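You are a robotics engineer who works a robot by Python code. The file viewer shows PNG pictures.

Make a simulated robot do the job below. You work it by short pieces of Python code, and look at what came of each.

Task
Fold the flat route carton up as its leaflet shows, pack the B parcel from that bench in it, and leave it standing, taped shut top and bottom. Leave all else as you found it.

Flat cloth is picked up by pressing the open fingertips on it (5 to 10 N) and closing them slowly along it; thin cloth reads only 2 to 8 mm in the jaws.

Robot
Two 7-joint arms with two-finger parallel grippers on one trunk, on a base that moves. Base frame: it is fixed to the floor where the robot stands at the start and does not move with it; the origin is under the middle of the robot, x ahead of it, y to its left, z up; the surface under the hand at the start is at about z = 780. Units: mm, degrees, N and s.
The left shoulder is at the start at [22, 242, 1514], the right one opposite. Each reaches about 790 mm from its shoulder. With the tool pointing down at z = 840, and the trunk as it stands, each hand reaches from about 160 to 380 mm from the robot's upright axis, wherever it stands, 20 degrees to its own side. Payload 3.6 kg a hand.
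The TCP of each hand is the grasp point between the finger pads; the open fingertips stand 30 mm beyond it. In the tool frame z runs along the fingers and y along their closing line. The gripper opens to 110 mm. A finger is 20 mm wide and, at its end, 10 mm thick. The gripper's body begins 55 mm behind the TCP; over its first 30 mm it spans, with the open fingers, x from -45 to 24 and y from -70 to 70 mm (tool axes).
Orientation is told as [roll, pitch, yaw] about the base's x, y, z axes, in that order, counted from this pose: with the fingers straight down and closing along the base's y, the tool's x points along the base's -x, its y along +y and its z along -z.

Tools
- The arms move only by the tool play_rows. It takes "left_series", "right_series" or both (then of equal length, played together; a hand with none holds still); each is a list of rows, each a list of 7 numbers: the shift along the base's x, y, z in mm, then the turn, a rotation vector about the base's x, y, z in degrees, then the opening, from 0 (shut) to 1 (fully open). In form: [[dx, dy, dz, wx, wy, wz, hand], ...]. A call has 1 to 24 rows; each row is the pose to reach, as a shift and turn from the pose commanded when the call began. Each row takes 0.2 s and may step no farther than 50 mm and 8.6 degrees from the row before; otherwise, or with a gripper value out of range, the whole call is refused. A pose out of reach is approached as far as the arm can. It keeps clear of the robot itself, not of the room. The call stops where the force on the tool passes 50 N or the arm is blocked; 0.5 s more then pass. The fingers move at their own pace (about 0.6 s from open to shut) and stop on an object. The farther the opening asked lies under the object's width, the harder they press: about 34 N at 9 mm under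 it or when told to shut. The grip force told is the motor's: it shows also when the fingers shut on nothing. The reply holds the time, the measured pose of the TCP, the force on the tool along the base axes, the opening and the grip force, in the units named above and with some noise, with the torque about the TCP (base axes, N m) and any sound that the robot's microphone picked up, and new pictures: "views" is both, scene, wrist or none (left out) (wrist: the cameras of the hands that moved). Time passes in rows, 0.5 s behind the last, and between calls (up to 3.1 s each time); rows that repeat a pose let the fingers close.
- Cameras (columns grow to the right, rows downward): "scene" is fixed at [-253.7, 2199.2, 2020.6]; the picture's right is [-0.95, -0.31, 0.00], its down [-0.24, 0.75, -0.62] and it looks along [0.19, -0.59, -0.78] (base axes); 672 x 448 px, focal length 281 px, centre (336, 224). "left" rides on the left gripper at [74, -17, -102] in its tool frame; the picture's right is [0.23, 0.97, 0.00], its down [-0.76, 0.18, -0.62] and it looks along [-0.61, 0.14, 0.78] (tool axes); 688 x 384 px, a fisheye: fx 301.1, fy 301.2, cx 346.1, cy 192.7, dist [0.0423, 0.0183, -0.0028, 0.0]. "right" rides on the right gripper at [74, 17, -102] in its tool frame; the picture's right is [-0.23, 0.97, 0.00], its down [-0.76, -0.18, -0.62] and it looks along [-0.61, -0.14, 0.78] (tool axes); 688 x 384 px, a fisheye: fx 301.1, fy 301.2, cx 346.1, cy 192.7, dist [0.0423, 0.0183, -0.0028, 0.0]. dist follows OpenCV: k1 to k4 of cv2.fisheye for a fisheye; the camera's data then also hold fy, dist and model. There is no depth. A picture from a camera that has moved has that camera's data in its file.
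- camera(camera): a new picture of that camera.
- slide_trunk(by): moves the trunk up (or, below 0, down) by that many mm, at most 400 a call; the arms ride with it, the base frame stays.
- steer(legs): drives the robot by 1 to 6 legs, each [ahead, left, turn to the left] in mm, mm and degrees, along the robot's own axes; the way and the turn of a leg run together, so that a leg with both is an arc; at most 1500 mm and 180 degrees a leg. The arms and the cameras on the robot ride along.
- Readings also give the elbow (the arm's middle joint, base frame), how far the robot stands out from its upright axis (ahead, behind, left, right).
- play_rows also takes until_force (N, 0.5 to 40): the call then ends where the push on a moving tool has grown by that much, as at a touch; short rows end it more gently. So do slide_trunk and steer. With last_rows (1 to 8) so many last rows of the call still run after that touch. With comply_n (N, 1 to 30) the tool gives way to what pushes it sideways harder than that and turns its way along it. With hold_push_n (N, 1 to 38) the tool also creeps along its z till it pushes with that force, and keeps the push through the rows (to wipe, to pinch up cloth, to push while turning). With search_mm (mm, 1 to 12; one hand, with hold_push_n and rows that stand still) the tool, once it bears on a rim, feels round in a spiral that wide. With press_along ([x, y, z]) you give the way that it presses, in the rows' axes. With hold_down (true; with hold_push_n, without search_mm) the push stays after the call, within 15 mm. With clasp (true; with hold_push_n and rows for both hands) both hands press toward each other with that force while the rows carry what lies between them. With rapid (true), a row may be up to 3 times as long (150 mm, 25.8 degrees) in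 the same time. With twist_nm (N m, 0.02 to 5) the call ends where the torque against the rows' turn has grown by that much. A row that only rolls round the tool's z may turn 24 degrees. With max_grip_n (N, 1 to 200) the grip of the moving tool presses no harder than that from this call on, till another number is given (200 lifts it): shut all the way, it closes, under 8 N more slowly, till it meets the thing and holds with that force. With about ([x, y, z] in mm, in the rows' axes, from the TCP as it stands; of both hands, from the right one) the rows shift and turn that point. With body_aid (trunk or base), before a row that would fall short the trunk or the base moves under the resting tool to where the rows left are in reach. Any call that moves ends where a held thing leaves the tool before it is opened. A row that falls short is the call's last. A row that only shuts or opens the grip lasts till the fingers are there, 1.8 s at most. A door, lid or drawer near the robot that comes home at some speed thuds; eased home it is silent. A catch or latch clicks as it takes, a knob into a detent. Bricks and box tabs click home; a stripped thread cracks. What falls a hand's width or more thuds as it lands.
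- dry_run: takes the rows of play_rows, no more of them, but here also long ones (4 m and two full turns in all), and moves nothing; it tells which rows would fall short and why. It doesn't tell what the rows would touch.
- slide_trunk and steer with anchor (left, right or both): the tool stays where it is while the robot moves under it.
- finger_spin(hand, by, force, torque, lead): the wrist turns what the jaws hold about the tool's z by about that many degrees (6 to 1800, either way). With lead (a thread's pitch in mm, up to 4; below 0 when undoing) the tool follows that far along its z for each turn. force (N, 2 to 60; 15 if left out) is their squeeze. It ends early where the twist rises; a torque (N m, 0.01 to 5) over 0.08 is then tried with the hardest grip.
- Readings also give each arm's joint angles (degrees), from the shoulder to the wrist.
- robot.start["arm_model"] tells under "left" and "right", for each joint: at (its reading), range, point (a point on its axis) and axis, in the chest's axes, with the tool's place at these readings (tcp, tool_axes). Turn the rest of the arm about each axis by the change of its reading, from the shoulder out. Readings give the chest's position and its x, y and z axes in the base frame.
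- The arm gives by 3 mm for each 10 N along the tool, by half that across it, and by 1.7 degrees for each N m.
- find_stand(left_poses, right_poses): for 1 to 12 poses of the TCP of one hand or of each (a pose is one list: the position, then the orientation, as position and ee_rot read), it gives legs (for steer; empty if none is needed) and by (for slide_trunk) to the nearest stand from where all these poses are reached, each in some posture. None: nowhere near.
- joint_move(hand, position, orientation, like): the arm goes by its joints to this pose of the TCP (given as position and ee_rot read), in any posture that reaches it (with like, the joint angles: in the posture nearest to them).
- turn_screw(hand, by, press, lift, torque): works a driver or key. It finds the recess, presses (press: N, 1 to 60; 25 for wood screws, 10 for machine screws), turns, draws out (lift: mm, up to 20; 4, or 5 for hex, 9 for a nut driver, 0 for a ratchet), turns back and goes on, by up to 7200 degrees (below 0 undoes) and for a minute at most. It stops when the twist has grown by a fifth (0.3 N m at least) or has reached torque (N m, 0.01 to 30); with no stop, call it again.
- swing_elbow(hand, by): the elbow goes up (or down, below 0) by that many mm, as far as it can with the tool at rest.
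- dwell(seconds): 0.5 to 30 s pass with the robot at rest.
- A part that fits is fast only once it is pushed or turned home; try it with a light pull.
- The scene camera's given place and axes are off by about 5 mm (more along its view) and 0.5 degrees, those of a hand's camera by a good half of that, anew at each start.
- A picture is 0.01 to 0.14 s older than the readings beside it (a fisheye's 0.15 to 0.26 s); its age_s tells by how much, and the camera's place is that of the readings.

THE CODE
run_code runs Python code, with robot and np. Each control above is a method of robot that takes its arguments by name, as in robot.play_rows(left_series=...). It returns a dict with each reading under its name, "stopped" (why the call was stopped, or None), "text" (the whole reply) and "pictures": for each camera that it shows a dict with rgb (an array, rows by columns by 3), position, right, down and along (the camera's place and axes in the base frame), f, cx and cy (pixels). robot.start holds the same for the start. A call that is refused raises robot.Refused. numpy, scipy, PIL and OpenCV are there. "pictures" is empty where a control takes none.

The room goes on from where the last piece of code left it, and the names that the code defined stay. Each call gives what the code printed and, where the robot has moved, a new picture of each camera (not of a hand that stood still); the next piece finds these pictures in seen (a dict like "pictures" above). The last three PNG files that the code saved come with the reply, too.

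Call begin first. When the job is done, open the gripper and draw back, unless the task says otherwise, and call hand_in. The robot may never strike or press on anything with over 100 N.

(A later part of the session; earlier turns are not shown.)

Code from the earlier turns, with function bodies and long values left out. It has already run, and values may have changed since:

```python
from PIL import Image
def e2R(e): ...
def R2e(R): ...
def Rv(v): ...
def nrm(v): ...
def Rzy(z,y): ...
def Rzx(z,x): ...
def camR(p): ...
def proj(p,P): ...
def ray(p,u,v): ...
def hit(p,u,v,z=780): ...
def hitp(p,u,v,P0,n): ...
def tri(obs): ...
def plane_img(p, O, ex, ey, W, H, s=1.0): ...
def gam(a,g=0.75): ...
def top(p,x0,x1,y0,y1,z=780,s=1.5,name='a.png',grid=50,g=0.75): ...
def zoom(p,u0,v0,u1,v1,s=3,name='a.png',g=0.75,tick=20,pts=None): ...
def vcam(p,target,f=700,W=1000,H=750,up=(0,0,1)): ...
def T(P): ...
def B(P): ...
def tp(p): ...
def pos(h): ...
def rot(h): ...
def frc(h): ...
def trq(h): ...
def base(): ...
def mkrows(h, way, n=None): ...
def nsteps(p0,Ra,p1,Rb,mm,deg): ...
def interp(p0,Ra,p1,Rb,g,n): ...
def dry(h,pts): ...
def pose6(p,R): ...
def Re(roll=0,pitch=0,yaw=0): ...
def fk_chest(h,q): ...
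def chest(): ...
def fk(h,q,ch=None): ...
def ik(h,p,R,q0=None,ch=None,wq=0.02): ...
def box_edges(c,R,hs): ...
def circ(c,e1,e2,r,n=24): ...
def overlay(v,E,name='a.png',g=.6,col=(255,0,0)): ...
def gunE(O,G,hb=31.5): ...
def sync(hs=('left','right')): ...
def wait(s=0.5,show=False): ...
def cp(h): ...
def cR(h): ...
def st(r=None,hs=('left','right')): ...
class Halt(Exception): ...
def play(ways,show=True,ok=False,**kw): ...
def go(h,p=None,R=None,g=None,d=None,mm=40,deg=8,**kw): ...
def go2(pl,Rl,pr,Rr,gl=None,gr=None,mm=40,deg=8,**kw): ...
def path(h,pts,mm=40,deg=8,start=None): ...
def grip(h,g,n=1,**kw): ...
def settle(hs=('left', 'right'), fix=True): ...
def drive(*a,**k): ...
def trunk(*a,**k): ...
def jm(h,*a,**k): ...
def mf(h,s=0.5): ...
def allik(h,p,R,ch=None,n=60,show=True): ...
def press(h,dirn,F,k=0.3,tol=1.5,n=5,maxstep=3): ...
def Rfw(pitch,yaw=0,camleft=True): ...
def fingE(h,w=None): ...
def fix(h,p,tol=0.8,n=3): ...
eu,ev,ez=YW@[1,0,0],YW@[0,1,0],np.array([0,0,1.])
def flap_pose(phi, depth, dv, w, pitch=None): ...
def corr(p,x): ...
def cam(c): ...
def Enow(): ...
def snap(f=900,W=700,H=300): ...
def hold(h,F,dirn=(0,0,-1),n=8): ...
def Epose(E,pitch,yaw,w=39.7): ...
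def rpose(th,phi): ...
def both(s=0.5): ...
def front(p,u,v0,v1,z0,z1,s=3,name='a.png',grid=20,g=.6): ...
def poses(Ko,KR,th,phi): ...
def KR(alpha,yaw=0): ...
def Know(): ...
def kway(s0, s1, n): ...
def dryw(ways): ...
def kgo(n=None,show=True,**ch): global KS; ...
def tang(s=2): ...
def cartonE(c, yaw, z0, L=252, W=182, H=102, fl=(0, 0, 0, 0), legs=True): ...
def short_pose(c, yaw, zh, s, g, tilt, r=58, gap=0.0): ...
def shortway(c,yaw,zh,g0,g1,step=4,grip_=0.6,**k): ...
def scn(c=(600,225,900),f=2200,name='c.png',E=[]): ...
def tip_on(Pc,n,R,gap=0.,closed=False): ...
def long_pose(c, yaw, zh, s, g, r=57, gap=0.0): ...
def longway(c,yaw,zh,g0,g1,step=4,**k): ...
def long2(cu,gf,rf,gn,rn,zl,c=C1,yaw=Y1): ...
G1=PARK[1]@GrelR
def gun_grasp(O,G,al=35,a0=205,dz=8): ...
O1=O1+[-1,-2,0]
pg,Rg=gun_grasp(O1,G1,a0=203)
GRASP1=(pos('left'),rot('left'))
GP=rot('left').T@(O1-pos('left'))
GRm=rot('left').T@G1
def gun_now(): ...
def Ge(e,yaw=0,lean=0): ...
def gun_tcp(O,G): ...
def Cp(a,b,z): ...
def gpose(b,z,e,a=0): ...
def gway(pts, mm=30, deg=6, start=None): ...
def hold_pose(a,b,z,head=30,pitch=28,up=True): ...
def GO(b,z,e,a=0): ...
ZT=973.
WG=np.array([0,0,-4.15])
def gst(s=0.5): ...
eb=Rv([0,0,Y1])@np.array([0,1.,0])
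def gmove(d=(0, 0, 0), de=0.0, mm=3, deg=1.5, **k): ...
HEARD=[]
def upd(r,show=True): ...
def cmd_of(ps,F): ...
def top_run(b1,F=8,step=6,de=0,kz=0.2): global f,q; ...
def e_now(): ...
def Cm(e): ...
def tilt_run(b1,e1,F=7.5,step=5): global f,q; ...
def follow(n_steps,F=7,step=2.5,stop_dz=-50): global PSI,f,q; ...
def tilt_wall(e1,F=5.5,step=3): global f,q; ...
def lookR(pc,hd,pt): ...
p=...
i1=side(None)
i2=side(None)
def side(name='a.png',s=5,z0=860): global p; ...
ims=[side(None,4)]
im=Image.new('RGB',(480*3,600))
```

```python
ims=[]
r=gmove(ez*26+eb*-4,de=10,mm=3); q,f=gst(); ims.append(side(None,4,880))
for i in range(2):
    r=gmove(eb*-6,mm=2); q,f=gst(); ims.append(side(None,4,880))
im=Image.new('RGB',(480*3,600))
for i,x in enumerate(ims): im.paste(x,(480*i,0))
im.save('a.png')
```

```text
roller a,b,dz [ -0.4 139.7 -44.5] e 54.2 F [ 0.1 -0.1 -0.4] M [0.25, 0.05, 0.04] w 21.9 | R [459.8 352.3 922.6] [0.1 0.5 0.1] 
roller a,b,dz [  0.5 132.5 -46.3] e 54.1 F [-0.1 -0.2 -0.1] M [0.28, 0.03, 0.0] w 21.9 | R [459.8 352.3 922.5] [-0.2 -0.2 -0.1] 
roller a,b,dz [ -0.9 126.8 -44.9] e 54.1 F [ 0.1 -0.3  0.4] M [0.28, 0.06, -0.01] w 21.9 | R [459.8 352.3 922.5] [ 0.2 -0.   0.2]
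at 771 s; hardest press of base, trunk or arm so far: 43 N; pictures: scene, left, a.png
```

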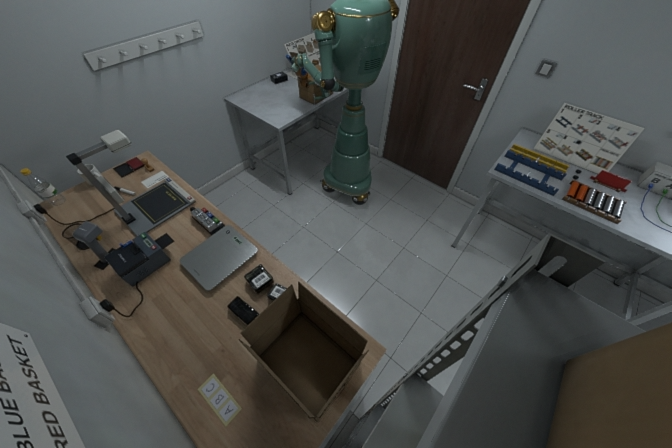

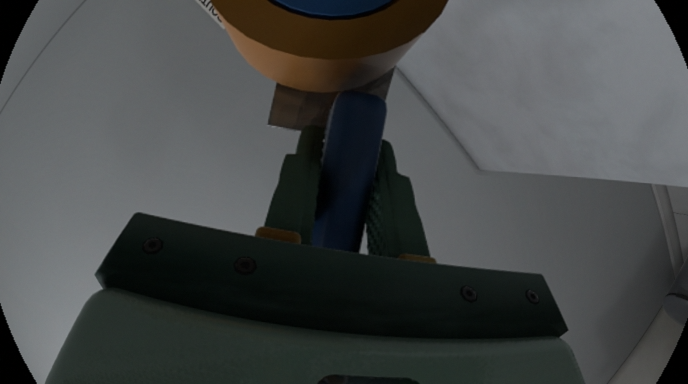

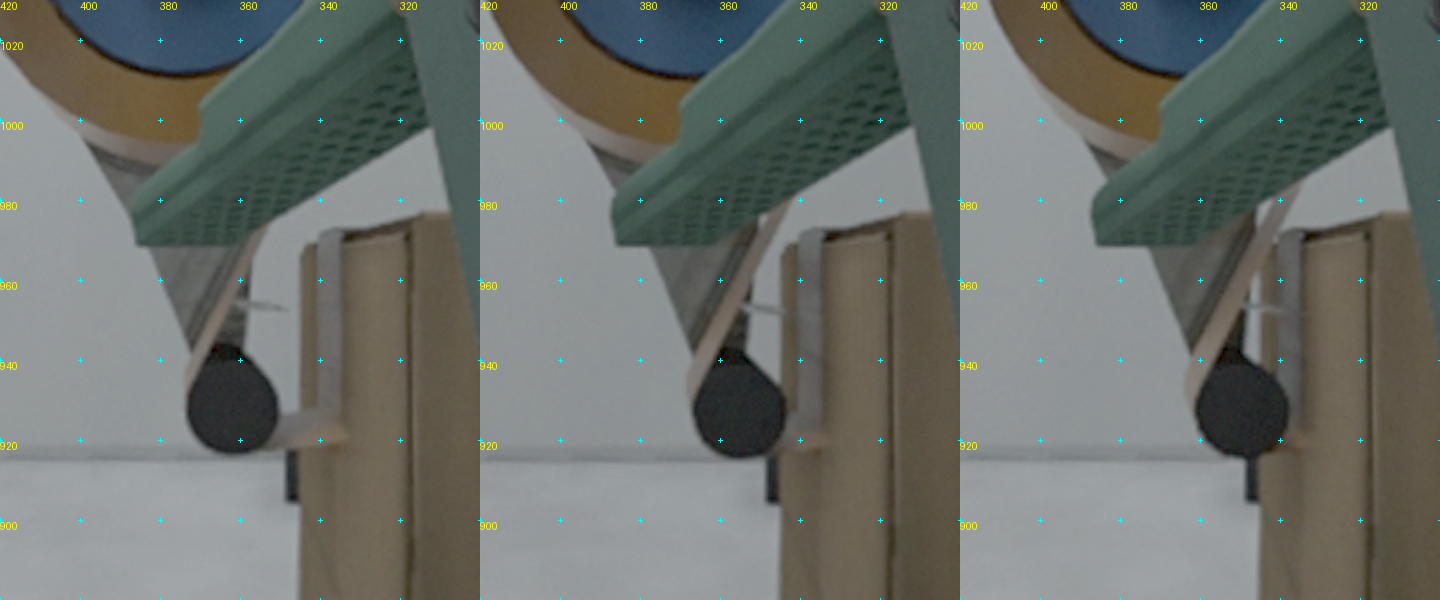

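```python
ims=[]
r=gmove(ez*2+eb*1,de=3,mm=3); q,f=gst(); ims.append(side(None,5,880))
r=gmove(eb*-4,mm=2); q,f=gst(); ims.append(side(None,5,880))
im=Image.new('RGB',(600*2,750))
for i,x in enumerate(ims): im.paste(x,(600*i,0))
im.save('a.png')
```

```text
roller a,b,dz [ -0.3 125.4 -44. ] e 56.8 F [-0.2  0.4  0.1] M [0.35, 0.07, -0.02] w 21.9 | R [459.8 352.4 922.5] [-0.   0.2  0.2] 
roller a,b,dz [ -0.8 123.  -43.5] e 56.7 F [-0.2  0.4  0.1] M [0.32, 0.02, 0.0] w 21.9 | R [459.8 352.4 922.5] [-0.1 -0.2 -0.1]
at 774 s; hardest press of base, trunk or arm so far: 43 N; pictures: scene, left, a.png
```

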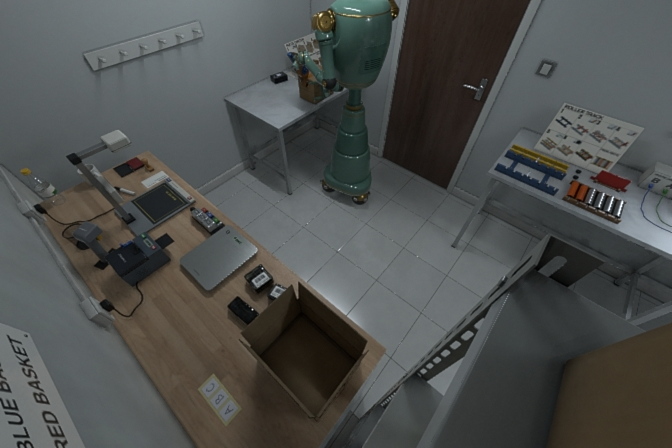

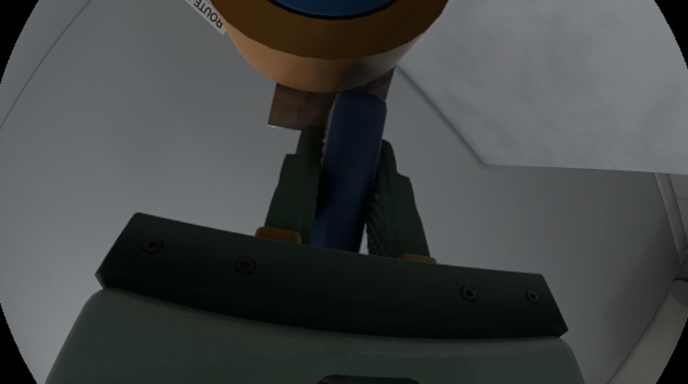

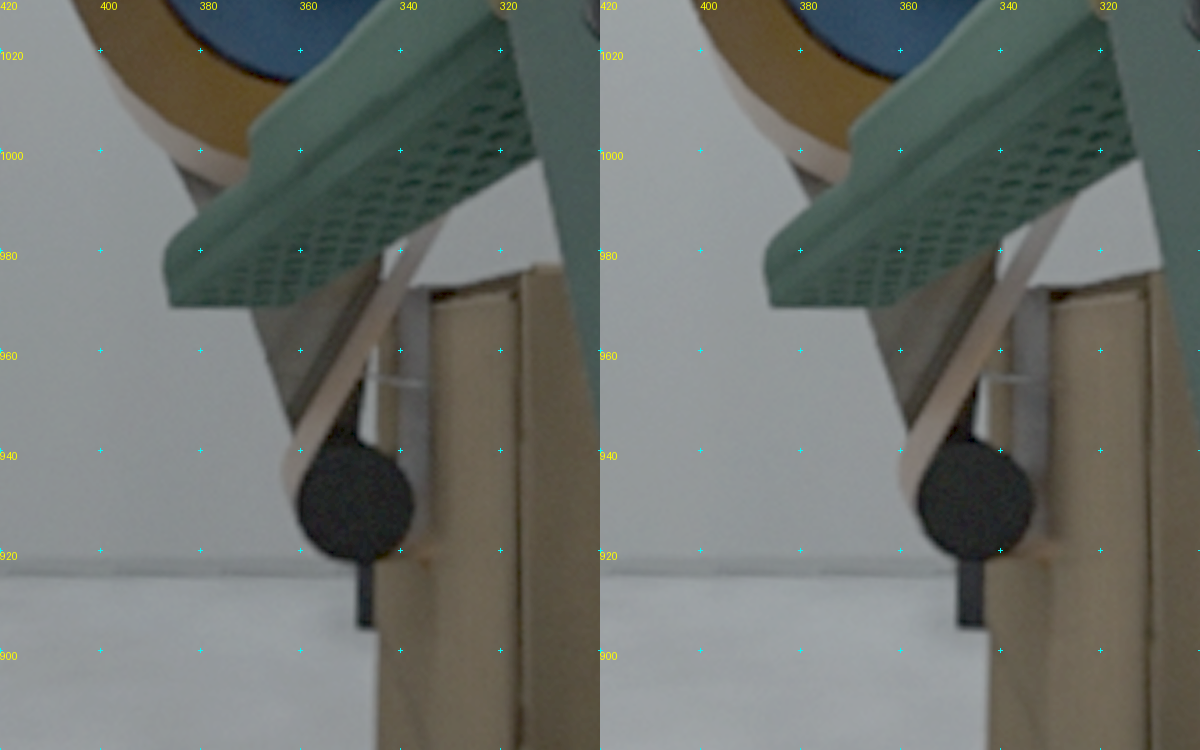

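```python
r=gmove(eb*6,mm=2); q,f=gst()
Rh=hold_pose(-55,-15,ZT,head=5)[1]
w=path('right',[((400,300,985),None),((410,200,1035),Rh),((500,190,1050),Rh)])
if dryw({'right':w}): play({'right':w}); wait()
p=cam('right'); top(p,460,720,40,380,z=ZT,s=3,name='a.png',grid=20,g=.6); base()
```

```text
roller a,b,dz [  0.3 129.7 -42.8] e 57.1 F [-0.4  0.   0.4] M [0.27, 0.02, 0.01] w 21.9 | R [459.8 352.3 922.5] [-0.2  0.1 -0.1] 
every row is in reach
R [ 494.8  191.1 1045.1] z [0.87, 0.13, -0.48] y [0.14, -0.99, -0.01] F [ 1.   0.8 -0.1] M [-0.02, 0.0, 0.01] w 110.2 g 0.1
  off right [-5.2  1.1 -4.9] mm 1.4 deg
base [110.9 298. ] head -19.5 chest [ 117.6  297.9 1458.5] travel [-571.0, 192.0]
left q [-19.9, 0.6, 7.9, 126.7, 24.8, -53.1, 44.5] elbow [ 143.9  552.6 1152.9]
right q [21.5, 19.1, -72.6, 98.7, -12.1, -56.2, -99.2] elbow [ 138.4  -47.  1178.1]
at 780 s; hardest press of base, trunk or arm so far: 43 N; pictures: scene, right, left, a.png
```

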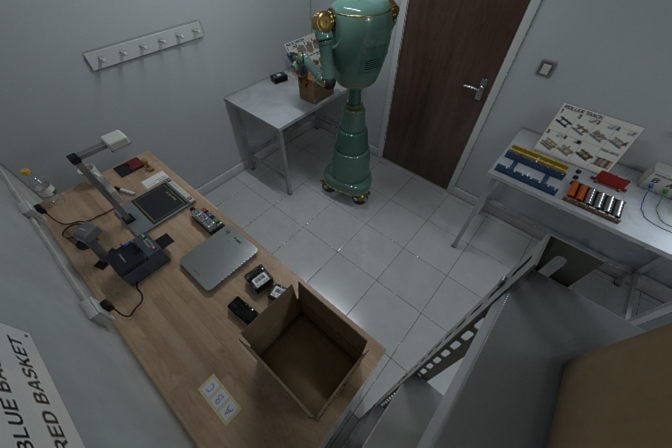

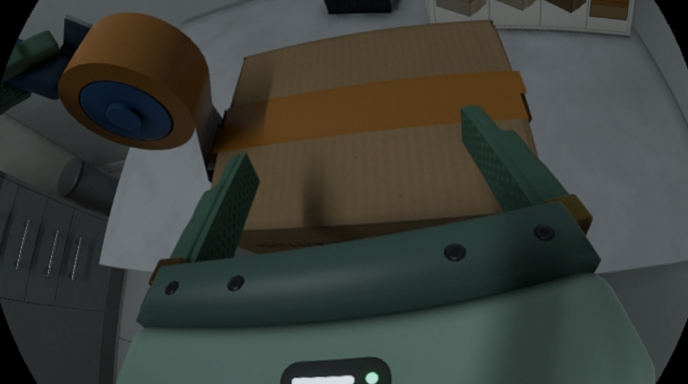

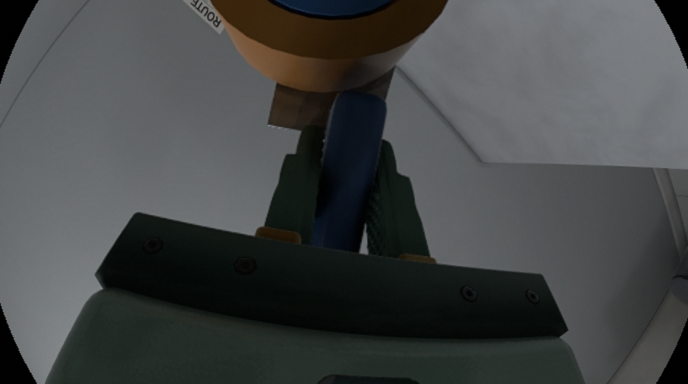

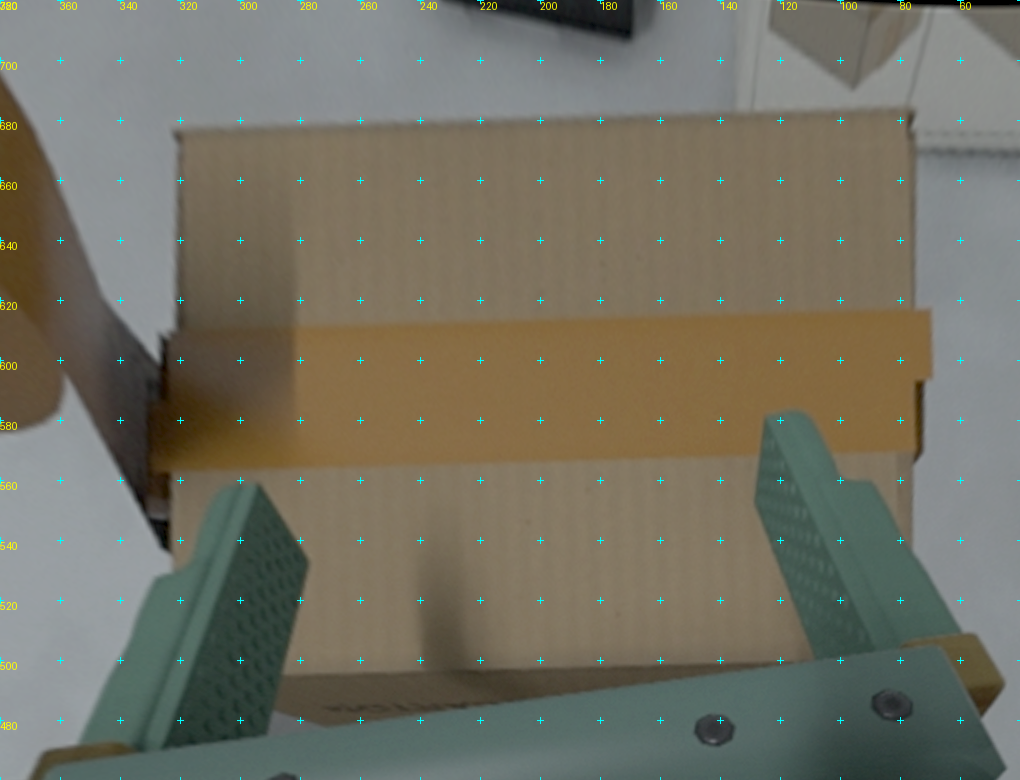

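```python
C1=np.array([589,201.5]); Y1=0.; ea=np.array([1.,0,0]); eb=np.array([0,1.,0])
ph,Rh=hold_pose(-52,5,ZT,head=5)
go('right',ph+[0,0,14],Rh,mm=15); fix('right',ph+[0,0,6])
go('right',d=(0,0,-12),mm=1.5,until_force=5); press('right',(0,0,-1),15); hold('right',18)
O,G=cp('left')+cR('left')@GP,cR('left')@GRm
print(O,G.T)
play(gway([(O,Rv([0,0,-2.1])@G)],deg=1),show=False); q,f=gst()
n0=len(HEARD)
for i in range(12):
    gmove(eb*(-2.0 if f[1]<1 else -1.5),mm=2); q,f=gst()
    if f[1]>8.5 or len(HEARD)>n0: break
p=cam('right'); zoom(p,0,0,344,284,s=3,name='a.png')
```

```text
R [ 514.7  205.7 1003.3] z [0.87, 0.09, -0.48] y [0.1, -0.99, -0.01] F [ 0.4 -0.5  0.4] M [0.01, -0.01, -0.01] w 110.2 g 0.0
  off right [-3.8  0.8 -5.6] mm 1.4 deg
right at [ 517.9  204.8 1003. ]
R [518.2 204.5 996.5] z [0.87, 0.09, -0.48] y [0.1, -0.99, -0.0] F [0.3 0.5 1.3] M [-0.09, -0.05, 0.01] w 110.2 g 0.0
STOPPED: stopped in row 6 (right hand): the force on the tool changed by as much as was asked; the commanded pose now lies on the row's line, as far along as the tool got
press 14.8 [519.9 204.5 996.4]
R [520.3 204.8 996.2] z [0.88, 0.09, -0.47] y [0.11, -0.99, -0.0] F [ 0.7  0.3 17.9] M [-0.21, -0.38, 0.01] w 110.2 g 0.1
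  off right [2.  0.3 6.3] mm 0.9 deg
[584.5 351.7 933.6] [[-0.   0.5  0.8]
 [ 0.  -0.8  0.5]
 [ 1.   0.  -0. ]]
roller a,b,dz [ -5.6 149.8 -42.1] e 57.1 F [ 0.2 -0.1  0.1] M [0.22, 0.04, 0.03] w 21.9 | R [520.4 205.  996.2] [-0.1 -0.2 16.7] 
roller a,b,dz [ -4.5 146.7 -42.3] e 57.1 F [ 0.1  0.2 -0.1] M [0.25, 0.0, -0.01] w 21.9 | R [520.4 205.  996.2] [ 0.1  0.3 16.6] 
roller a,b,dz [ -3.7 145.8 -44.2] e 57.1 F [-0.3  0.1 -0.1] M [0.25, 0.03, 0.01] w 21.9 | R [520.4 205.  996.2] [ 0.1  0.  16.5] 
roller a,b,dz [ -3.3 144.3 -43.1] e 57.1 F [-0.  -0.1 -0.3] M [0.29, 0.02, 0.02] w 21.9 | R [520.4 205.  996.2] [-0.3 -0.1 16.7] 
roller a,b,dz [ -3.6 140.6 -42.7] e 57.1 F [ 0.1 -0.   0.2] M [0.29, 0.04, 0.0] w 21.9 | R [520.4 205.  996.2] [-0. -0. 17.] 
roller a,b,dz [ -4.3 141.5 -43.4] e 57.6 F [-0.1  1.6  0.5] M [0.51, 0.02, -0.06] w 21.9 | R [518.2 204.9 995.3] [ 0.  -0.2 16.9] 
   heard: snap
roller a,b,dz [ -3.4 142.6 -44.3] e 57.8 F [-0.5  2.8  0.4] M [0.71, 0.09, 0.0] w 21.9 | R [518.  205.  995.3] [ 0.2 -0.2 17.3]
at 800 s; hardest press of base, trunk or arm so far: 43 N; pictures: scene, right, left, a.png
```

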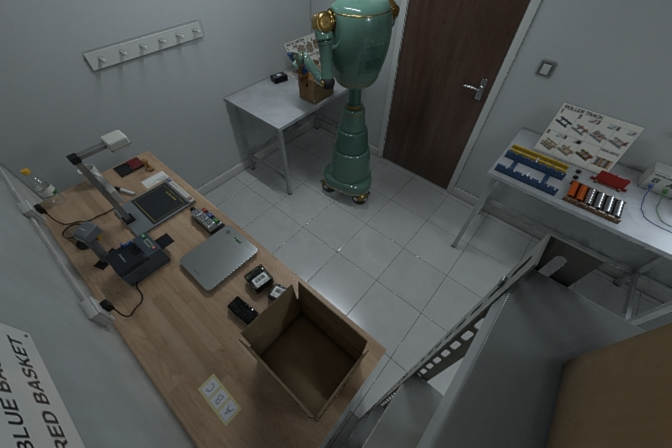

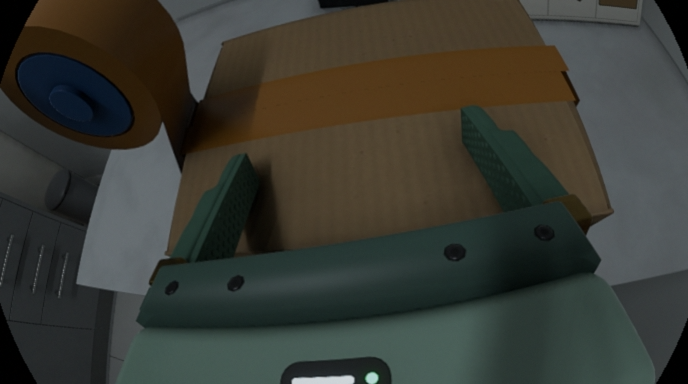

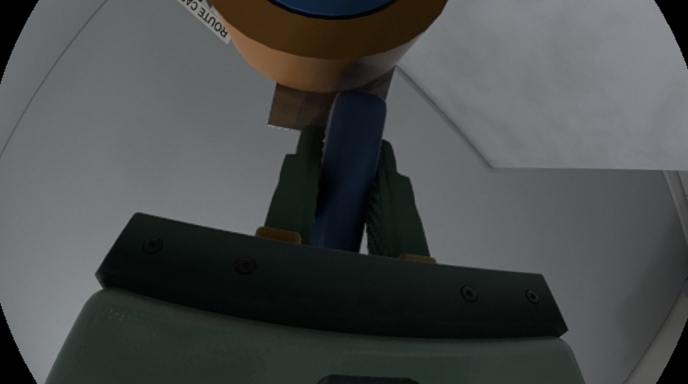

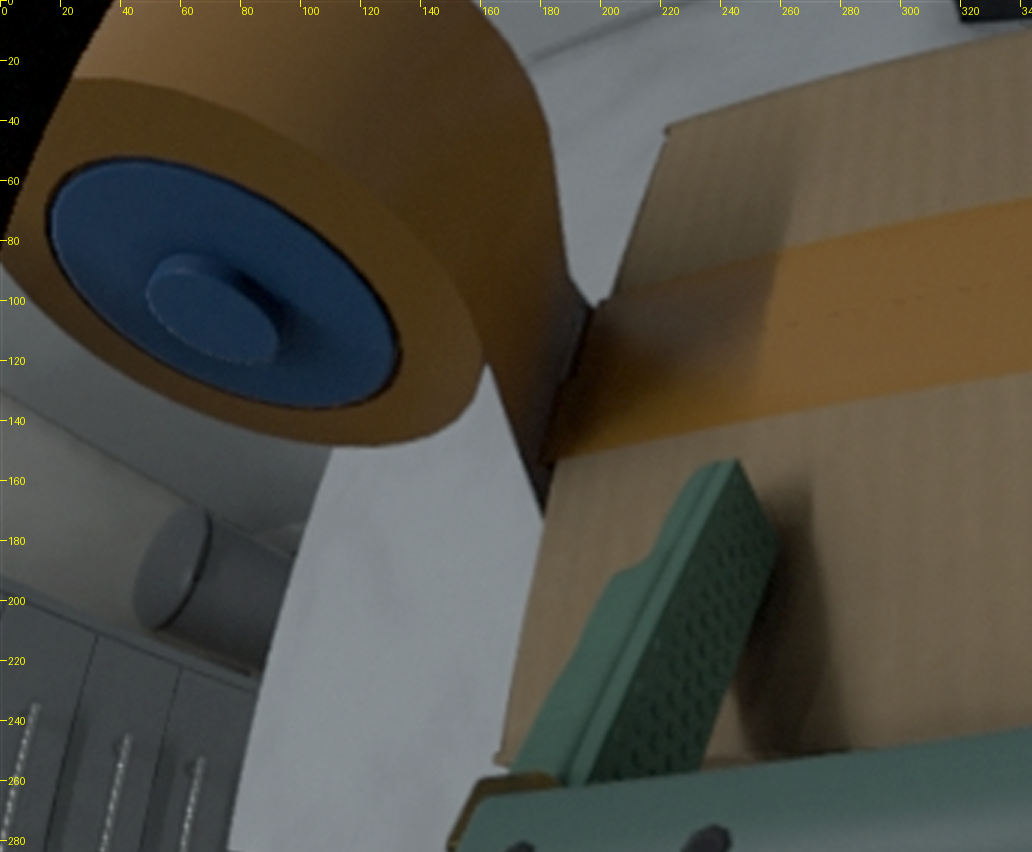

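```python
gmove(eb*12,mm=3); q,f=gst()
gmove(eb*45+ez*10,mm=10); q,f=gst()
sync(('right',)); go('right',d=(0,0,35),mm=10)
pk,Rk=lookR((345,372,975),30,18)
w=path('right',[((410,200,1035),None),((395,300,985),Rk),(pk,Rk)])
if dryw({'right':w}): play({'right':w}); wait()
p=cam('right'); O,G=gun_now()
front(p,O[0]-25,280,460,850,1030,s=5,name='a.png',grid=20,g=.5)
scn(c=(590,300,920),f=4000)
```

```text
roller a,b,dz [ -4.6 151.6 -43.1] e 57.0 F [-0.1  0.   0.3] M [0.27, 0.02, 0.01] w 21.9 | R [517.8 204.7 995.2] [ 0.4  0.2 18.6] 
roller a,b,dz [ -3.9 194.7 -31.3] e 57.0 F [-0.1  0.2 -0.3] M [0.27, 0.05, 0.0] w 21.9 | R [517.8 204.7 995.3] [ 0.1 -0.2 18.7] 
R [ 517.4  203.7 1022.9] z [0.87, 0.1, -0.49] y [0.11, -0.99, -0.01] F [-0.2 -1.5  0. ] M [0.02, -0.0, 0.03] w 110.2 g 0.1
  off right [-0.3 -1.  -7.4] mm 1.4 deg
every row is in reach
R [460.6 349.1 920.9] z [0.83, 0.46, -0.31] y [0.27, 0.15, 0.95] F [-0.2 -0.2 -0.1] M [-0.02, 0.01, 0.0] w 110.2 g 0.0
  off right [-0.9 -4.7 -6.4] mm 1.3 deg
at 809 s; hardest press of base, trunk or arm so far: 43 N; pictures: scene, right, left, a.png, c.png
```

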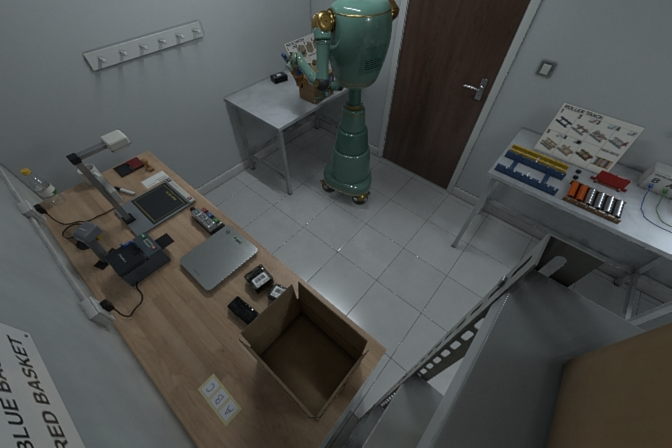

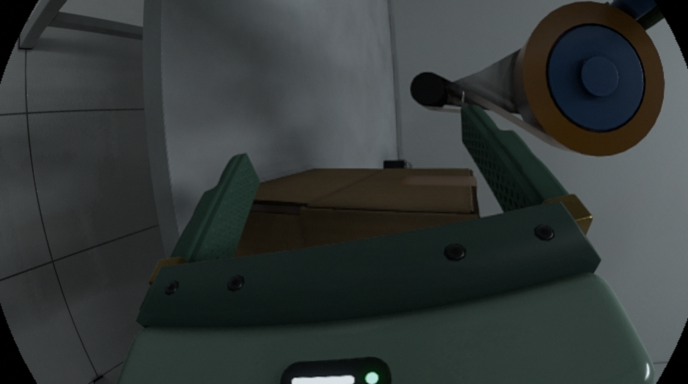

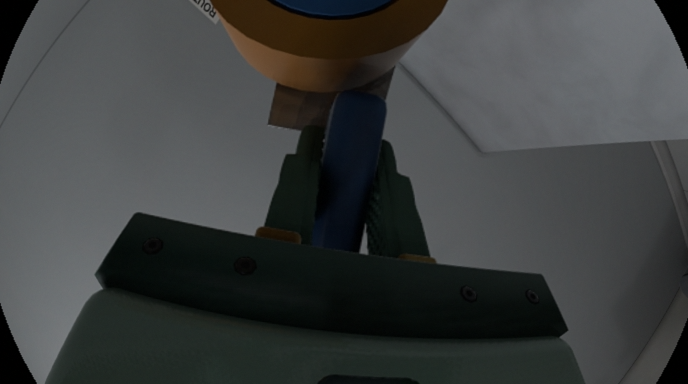

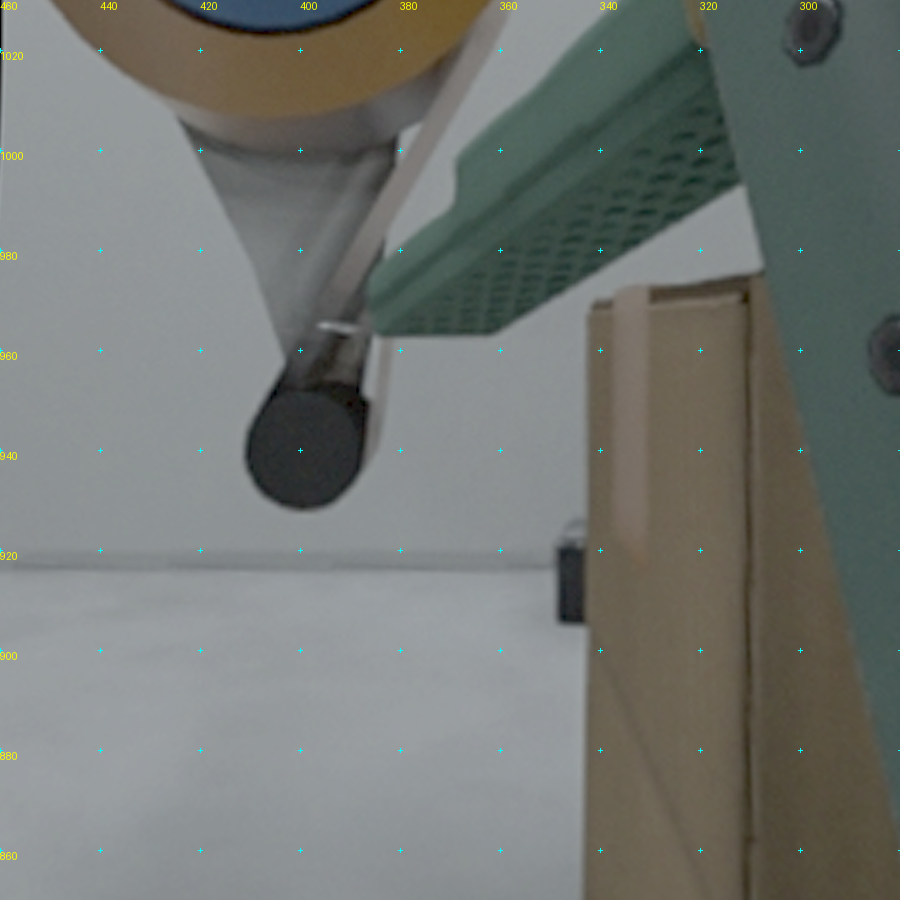

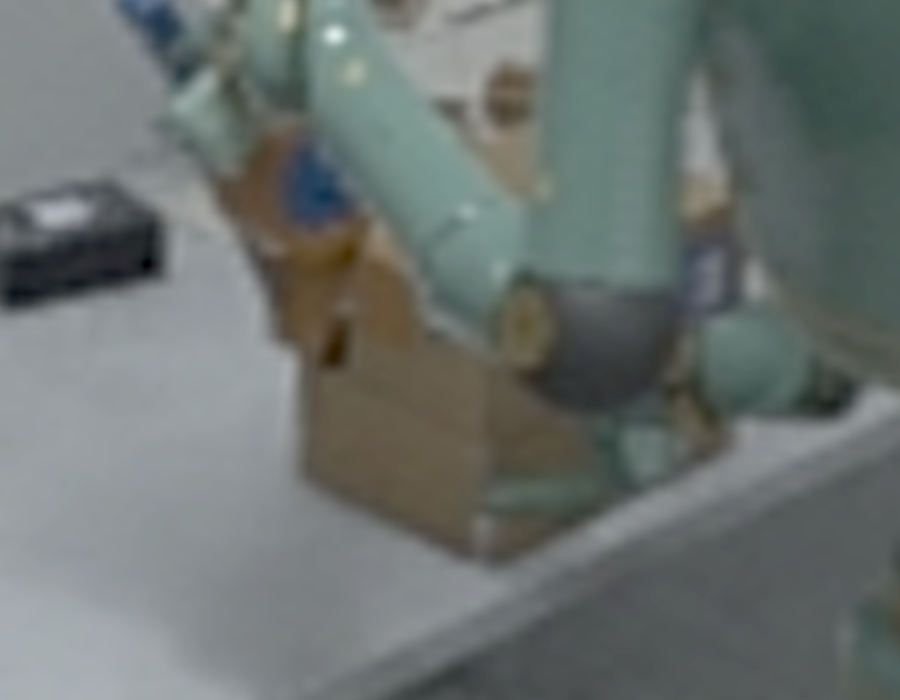

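```python
print(O1,G1,pg,Rg,GRASP1, gun_tcp(O1,G1))
Rh=hold_pose(-52,5,ZT,head=-15,pitch=35)[1]
w=path('right',[((395,300,985),None),((410,200,1050),Rh),((430,60,1170),Rh)])
if dryw({'right':w}): play({'right':w})
W=gway([((590,450,1010),Ge(45,0)),((620,450,1010),Ge(10,0))])
if dryw(W): play(W)
base()
```

```text
[660.2 430.2 808. ] [[ 0.  1. -0.]
 [ 1. -0. -0.]
 [-0. -0. -1.]] [693.  633.1 815.2] [[-0.  -1.  -0. ]
 [-0.8  0.  -0.6]
 [ 0.6  0.  -0.8]] (array([692.8, 632.8, 813.9]), array([[-0. , -1. , -0. ],
       [-0.8,  0. , -0.6],
       [ 0.6, -0. , -0.8]])) (array([692.8, 632.8, 813.9]), array([[-0. , -1. , -0. ],
       [-0.8,  0. , -0.6],
       [ 0.6, -0. , -0.8]]))
right hand would fall short: row 19 (row 19: the arm would meet the robot's body; short by 21.0 mm and 0.0 degrees; another posture of the arm reaches the last pose; with body_aid the robot looks for a place from which the rows are in reach)
every row is in reach
L [ 615.4  642.8 1073.2] z [0.82, -0.57, -0.1] y [0.0, 0.18, -0.98] F [ 0.4  0.5 -3.5] M [0.35, 0.04, -0.01] w 21.9 g 33.6
  off left [ 2.1 -1.4 -2.8] mm 0.3 deg
base [110.8 297.9] head -19.5 chest [ 118.4  297.5 1457. ] travel [-571.0, 192.0]
left q [-18.6, 23.2, 31.0, 80.1, 140.0, -56.5, -6.9] elbow [ 197.6  671.4 1186. ]
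right q [28.9, -7.7, -112.1, 46.3, -61.2, -46.6, -124.8] elbow [ 209.6   85.3 1187.4]
at 812 s; hardest press of base, trunk or arm so far: 43 N; pictures: scene, left
```

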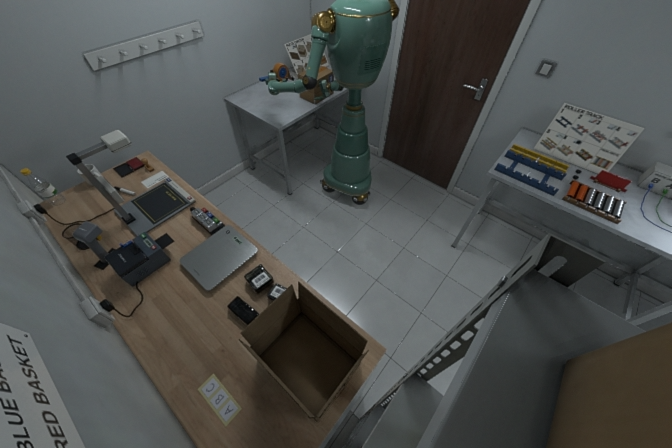

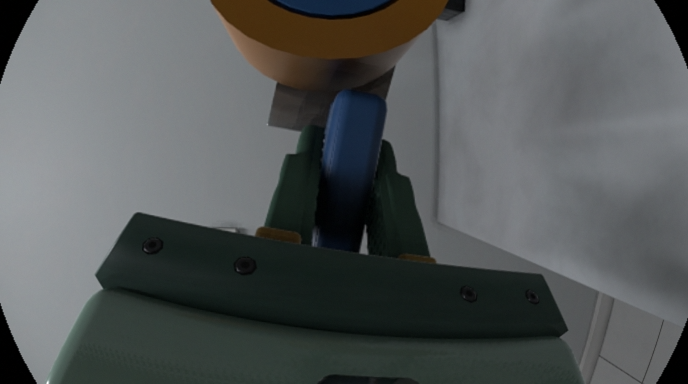

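```python
Rh=hold_pose(-52,5,ZT,head=-10,pitch=25)[1]
w=path('right',[((395,300,985),None),((420,200,1050),Rh),((520,60,1170),Rh)])
if dryw({'right':w}): play({'right':w})
W=gway([((640,450,1000),Ge(0,0)),((640,450,980),G1)])
dryw(W)
r=robot.find_stand(left_poses=[pose6(*GRASP1)]); print(r)
base()
```

```text
every row is in reach
R [ 522.2   60.5 1166.7] z [0.88, -0.15, -0.44] y [-0.17, -0.99, -0.01] F [-0.2  0.4 -0.1] M [0.01, 0.0, 0.01] w 110.2 g 0.0
  off right [ 2.2  0.5 -3.3] mm 1.5 deg
every row is in reach
{'stopped': None, 'text': 'legs: []\nby: -400.0', 'legs': [], 'by': -400.0, 'pictures': {}}
base [110.8 297.9] head -19.5 chest [ 119.   297.3 1457.2] travel [-571.0, 192.0]
left q [-18.5, 23.2, 31.0, 79.9, 140.0, -56.6, -6.9] elbow [ 196.8  670.7 1187. ]
right q [18.8, 23.9, -49.7, 117.0, 4.5, -76.1, -106.3] elbow [ 124.7  -74.2 1184.8]
at 817 s; hardest press of base, trunk or arm so far: 43 N; pictures: scene, right
```

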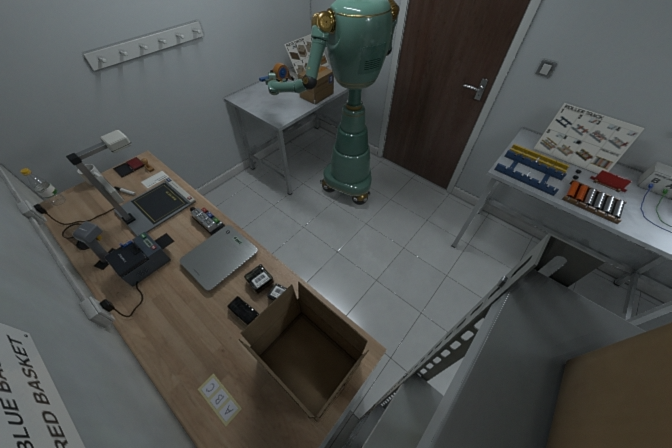

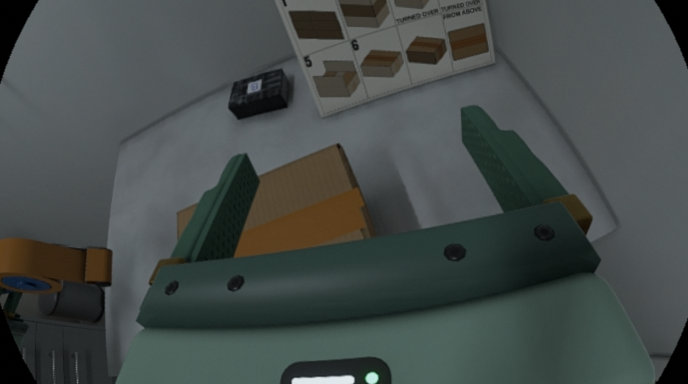

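```python
play(W)
drive(200,400,-5,anchor='left'); base(); st()
go('right',d=(0,0,40))
trunk(-130,anchor='right'); base(); st()
W=gway([(O1+[0,0,40],G1),(O1,G1)]); dryw(W)
```

```text
L [672.7 652.2 982.5] z [0.03, -0.58, -0.82] y [-1.0, 0.0, -0.04] F [-0.8 -0.6 -3.2] M [0.38, 0.09, 0.01] w 21.9 g 33.9
  off left [ 0.2 -0.3 -3.4] mm 2.4 deg
L [675.1 647.  983.1] z [0.04, -0.58, -0.81] y [-1.0, -0.0, -0.04] F [-0.7 -0.3 -3.8] M [0.38, 0.07, -0.01] w 21.9 g 33.7
R [ 658.   268.8 1166.1] z [0.89, 0.07, -0.44] y [0.08, -1.0, -0.01] F [-0.3 -0.3  0.2] M [-0.01, -0.02, 0.04] w 110.2 g 0.1
base [204.2 398.7] head -4.9 chest [ 207.2  397.4 1458.4] travel [-572.0, 191.0]
left q [26.8, 36.8, -34.4, 62.9, 106.1, -80.1, 112.4] elbow [ 400.6  797.6 1238.1]
right q [18.7, 23.9, -49.8, 116.9, 4.1, -76.0, -106.2] elbow [ 308.9   40.8 1183.6]
base [204.1 398.7] head -4.9 chest [ 207.4  397.6 1458.3] travel [-572.0, 191.0]
left q [26.8, 36.9, -34.4, 62.9, 106.1, -80.1, 112.3] elbow [ 400.6  797.6 1238.1]
right q [18.7, 23.9, -49.8, 116.9, 4.1, -75.9, -106.2] elbow [ 308.9   40.8 1183.6]
L [675.2 647.2 983. ] z [0.03, -0.58, -0.81] y [-1.0, -0.0, -0.04] F [-0.6 -0.2 -4.1] M [0.37, 0.09, 0.04] w 21.9 g 34.1
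R [ 658.1  268.8 1166.1] z [0.89, 0.07, -0.44] y [0.08, -1.0, -0.01] F [-0.1 -0.   0.2] M [-0.01, -0.0, 0.01] w 110.2 g 0.1
R [ 657.4  270.  1207.5] z [0.89, 0.07, -0.44] y [0.08, -1.0, -0.01] F [-0.  -0.2 -1. ] M [0.02, -0.0, -0.02] w 110.2 g 0.1
L [674.5 648.6 852.7] z [0.03, -0.58, -0.81] y [-1.0, -0.0, -0.04] F [-0.5  0.1 -5.2] M [0.36, 0.1, 0.01] w 21.9 g 34.5
R [ 657.6  268.8 1207.6] z [0.89, 0.07, -0.44] y [0.08, -1.0, -0.01] F [-0.2  0.7  0. ] M [-0.02, 0.02, -0.01] w 110.2 g 0.2
base [204.1 398.7] head -4.9 chest [ 222.1  395.5 1329.9] travel [-442.0, 321.0]
left q [27.8, 40.7, -38.7, 67.5, 108.2, -76.0, 112.9] elbow [ 402.1  813.5 1113. ]
right q [31.3, 9.4, -35.5, 134.3, 33.4, -117.0, -111.4] elbow [ 384.8  107.4 1065.7]
base [204.1 398.7] head -4.9 chest [ 222.1  395.4 1329.9] travel [-442.0, 321.0]
left q [27.8, 40.7, -38.7, 67.5, 108.2, -76.0, 112.9] elbow [ 402.1  813.5 1113. ]
right q [31.3, 9.4, -35.5, 134.2, 33.4, -116.9, -111.4] elbow [ 384.8  107.4 1065.7]
L [674.5 648.6 852.6] z [0.03, -0.58, -0.81] y [-1.0, -0.0, -0.04] F [-0.7  0.2 -4.2] M [0.36, 0.08, 0.03] w 21.9 g 34.2
R [ 657.5  268.8 1207.1] z [0.89, 0.07, -0.44] y [0.08, -1.0, -0.01] F [-0.2  0.   0.2] M [-0.02, -0.01, 0.02] w 110.2 g 0.0
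every row is in reach
at 829 s; hardest press of base, trunk or arm so far: 43 N; pictures: scene, right, left
```

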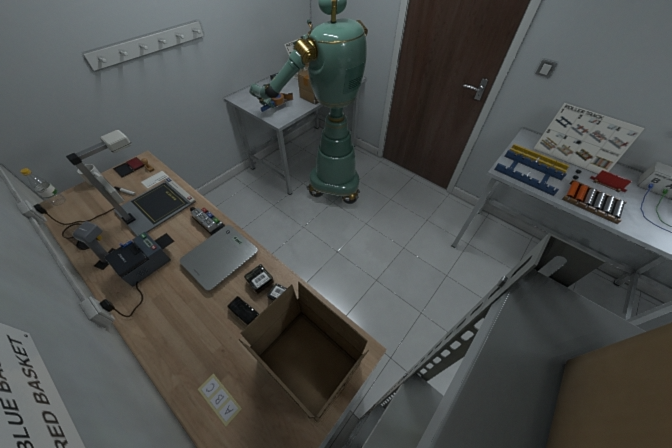

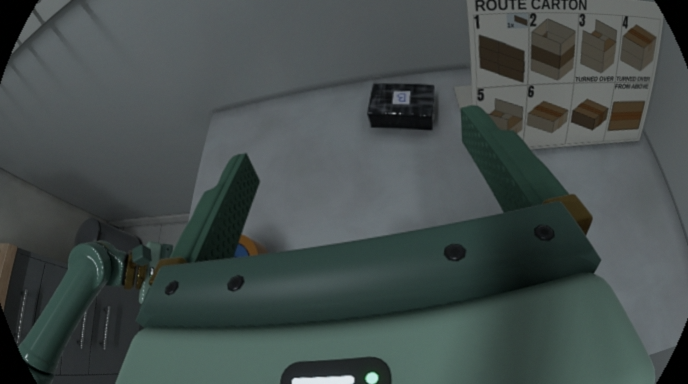

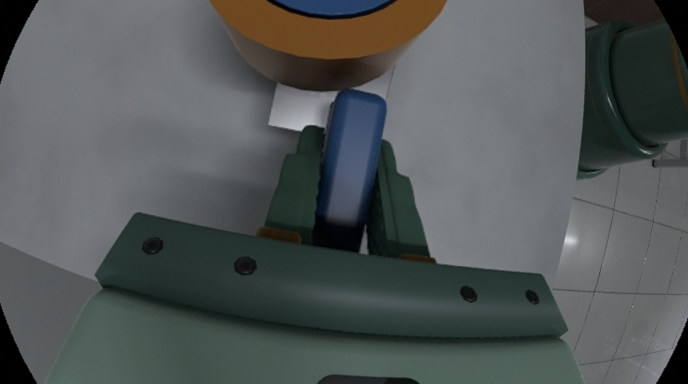

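```python
pQ1=cam('right'); zoom(pQ1,340,60,480,150,s=7,name='a.png',g=.6,tick=10)
tp_,tR=gun_tcp(O1+[0,0,10],G1)
go('left',tp_,tR,mm=15); settle('left'); st(hs=('left',)); print(gun_now())
go('left',d=(0,0,-14),mm=1.5,until_force=4.5); print(mf('left'),pos('left'),trq('left'),gun_now()[0])
```

```text
L [691.4 633.3 824.4] z [-0.0, -0.58, -0.81] y [-1.0, 0.01, -0.0] F [-0.3  1.  -4.4] M [0.37, 0.12, -0.02] w 21.9 g 33.6
err {'left': array([-1.4,  0.4,  0.5])}
L [693.7 633.7 824.4] z [-0.0, -0.58, -0.82] y [-1.0, 0.01, -0.0] F [ 0.5 -0.2 -4.6] M [0.34, 0.02, -0.02] w 21.9 g 34.0
(array([660.5, 431.2, 818.8]), array([[ 0.,  1., -0.],
       [ 1., -0., -0.],
       [-0., -0., -1.]]))
L [693.3 631.9 813.5] z [-0.0, -0.58, -0.82] y [-1.0, 0.01, -0.0] F [-0.6 -0.4 -2.2] M [0.31, 0.13, -0.01] w 21.9 g 33.7
STOPPED: stopped in row 10 (left hand): the force on the tool changed by as much as was asked; the commanded pose now lies on the row's line, as far along as the tool got
  off left [ 0.5 -0.9  3.6] mm 0.2 deg
[ 0.2  0.2 -1. ] [693.2 631.9 813.5] [0.3 0.1 0.1] [660.7 429.3 807.9]
at 835 s; hardest press of base, trunk or arm so far: 43 N; pictures: scene, left, a.png
```

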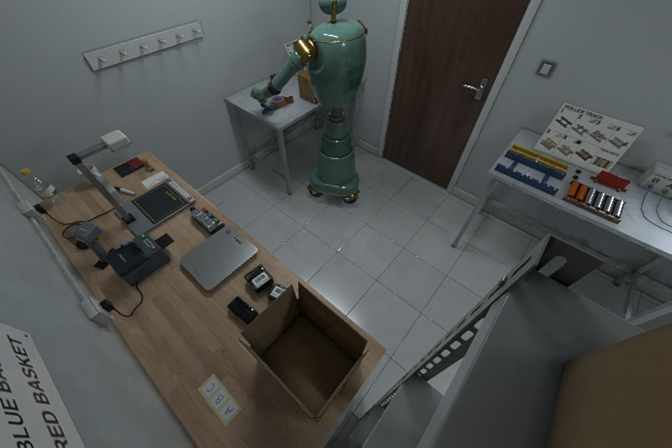

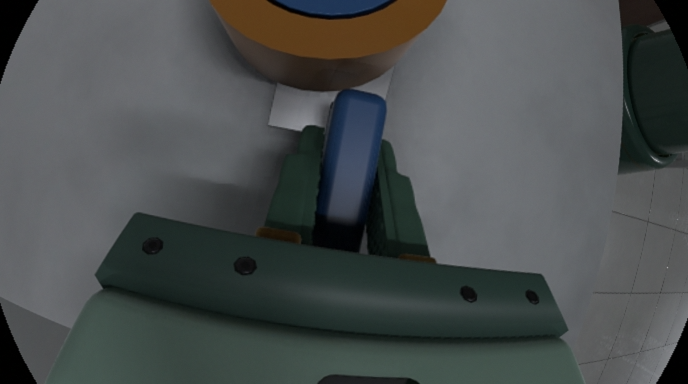

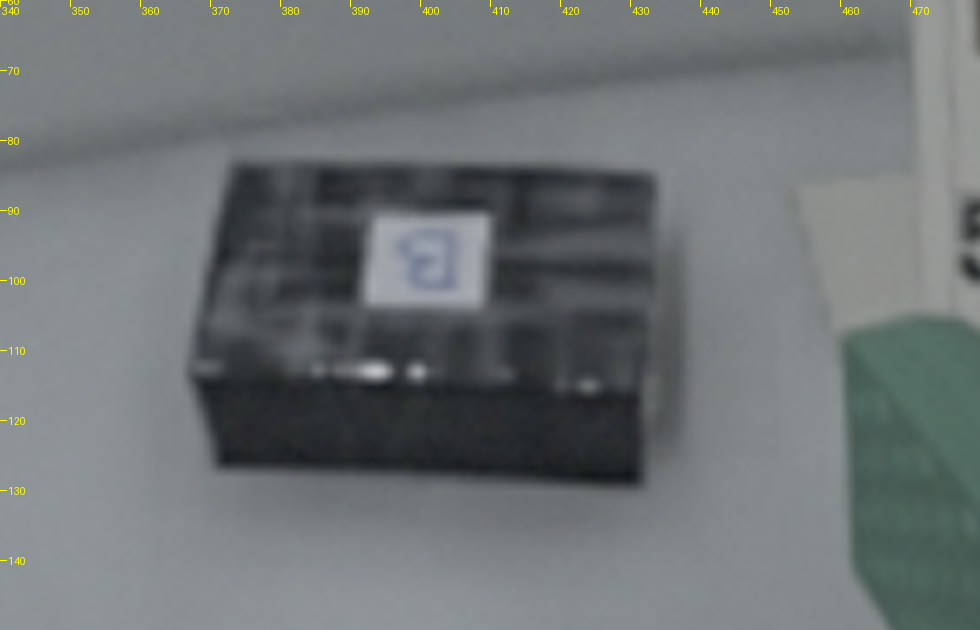

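```python
GRASP2=(pos('left').copy(),rot('left').copy()); O2,G2=gun_now()
sync(('left',)); grip('left',0.3); grip('left',0.5,n=2); wait()
REF2=cam('left')
go('left',d=-cR('left')[:,2]*70,mm=15); go('left',d=(0,0,90)); 
b1,b2=hit(pQ1,371,126.4,780.5),hit(pQ1,432,129.4,780.5); print(b1,b2,np.linalg.norm(b1-b2))
for z in(830,835,840):
    P=[hit(pQ1,u,v,z) for u,v in[(367.2,113.5),(431.5,116),(433.8,84.8),(373,83)]]; print(z,P,[round(np.linalg.norm(P[i]-P[i-1]),1) for i in range(4)])
p=cam('left'); overlay(p,gunE(O2,G2),'a.png')
```

```text
L [693.2 631.3 813.7] z [-0.0, -0.58, -0.82] y [-1.0, 0.0, 0.0] F [ 0.3 -0.4  0. ] M [0.0, -0.03, 0.03] w 32.8 g 0.1
L [695.  630.9 814.4] z [-0.0, -0.58, -0.82] y [-1.0, 0.0, 0.0] F [0.2 0.5 0.7] M [-0.0, 0.01, -0.01] w 55.0 g 0.0
L [692.5 672.6 870.8] z [-0.0, -0.58, -0.82] y [-1.0, 0.0, 0.0] F [-0.3 -0.   0.4] M [-0.0, 0.01, -0.01] w 55.0 g 0.1
L [691.2 671.2 959.9] z [-0.0, -0.57, -0.82] y [-1.0, 0.0, -0.0] F [0.2 0.2 0. ] M [0.01, 0.0, -0.02] w 55.0 g 0.1
[1010.4  301.5  780.5] [980.7 170.5 780.5] 134.3885097607503
830 [array([1007.7,  302.3,  830. ]), array([978.6, 173. , 830. ]), array([1063.1,  152. ,  830. ]), array([1094.1,  283.1,  830. ])] [np.float64(88.5), np.float64(132.6), np.float64(87.1), np.float64(134.8)]
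835 [array([1003.6,  301.7,  835. ]), array([974.7, 173.8, 835. ]), array([1058.3,  153. ,  835. ]), array([1089.1,  282.8,  835. ])] [np.float64(87.6), np.float64(131.2), np.float64(86.2), np.float64(133.4)]
840 [array([999.4, 301.2, 840. ]), array([970.8, 174.5, 840. ]), array([1053.6,  154. ,  840. ]), array([1084. ,  282.5,  840. ])] [np.float64(86.7), np.float64(129.8), np.float64(85.3), np.float64(132.0)]
at 840 s; hardest press of base, trunk or arm so far: 43 N; pictures: scene, left, a.png
```

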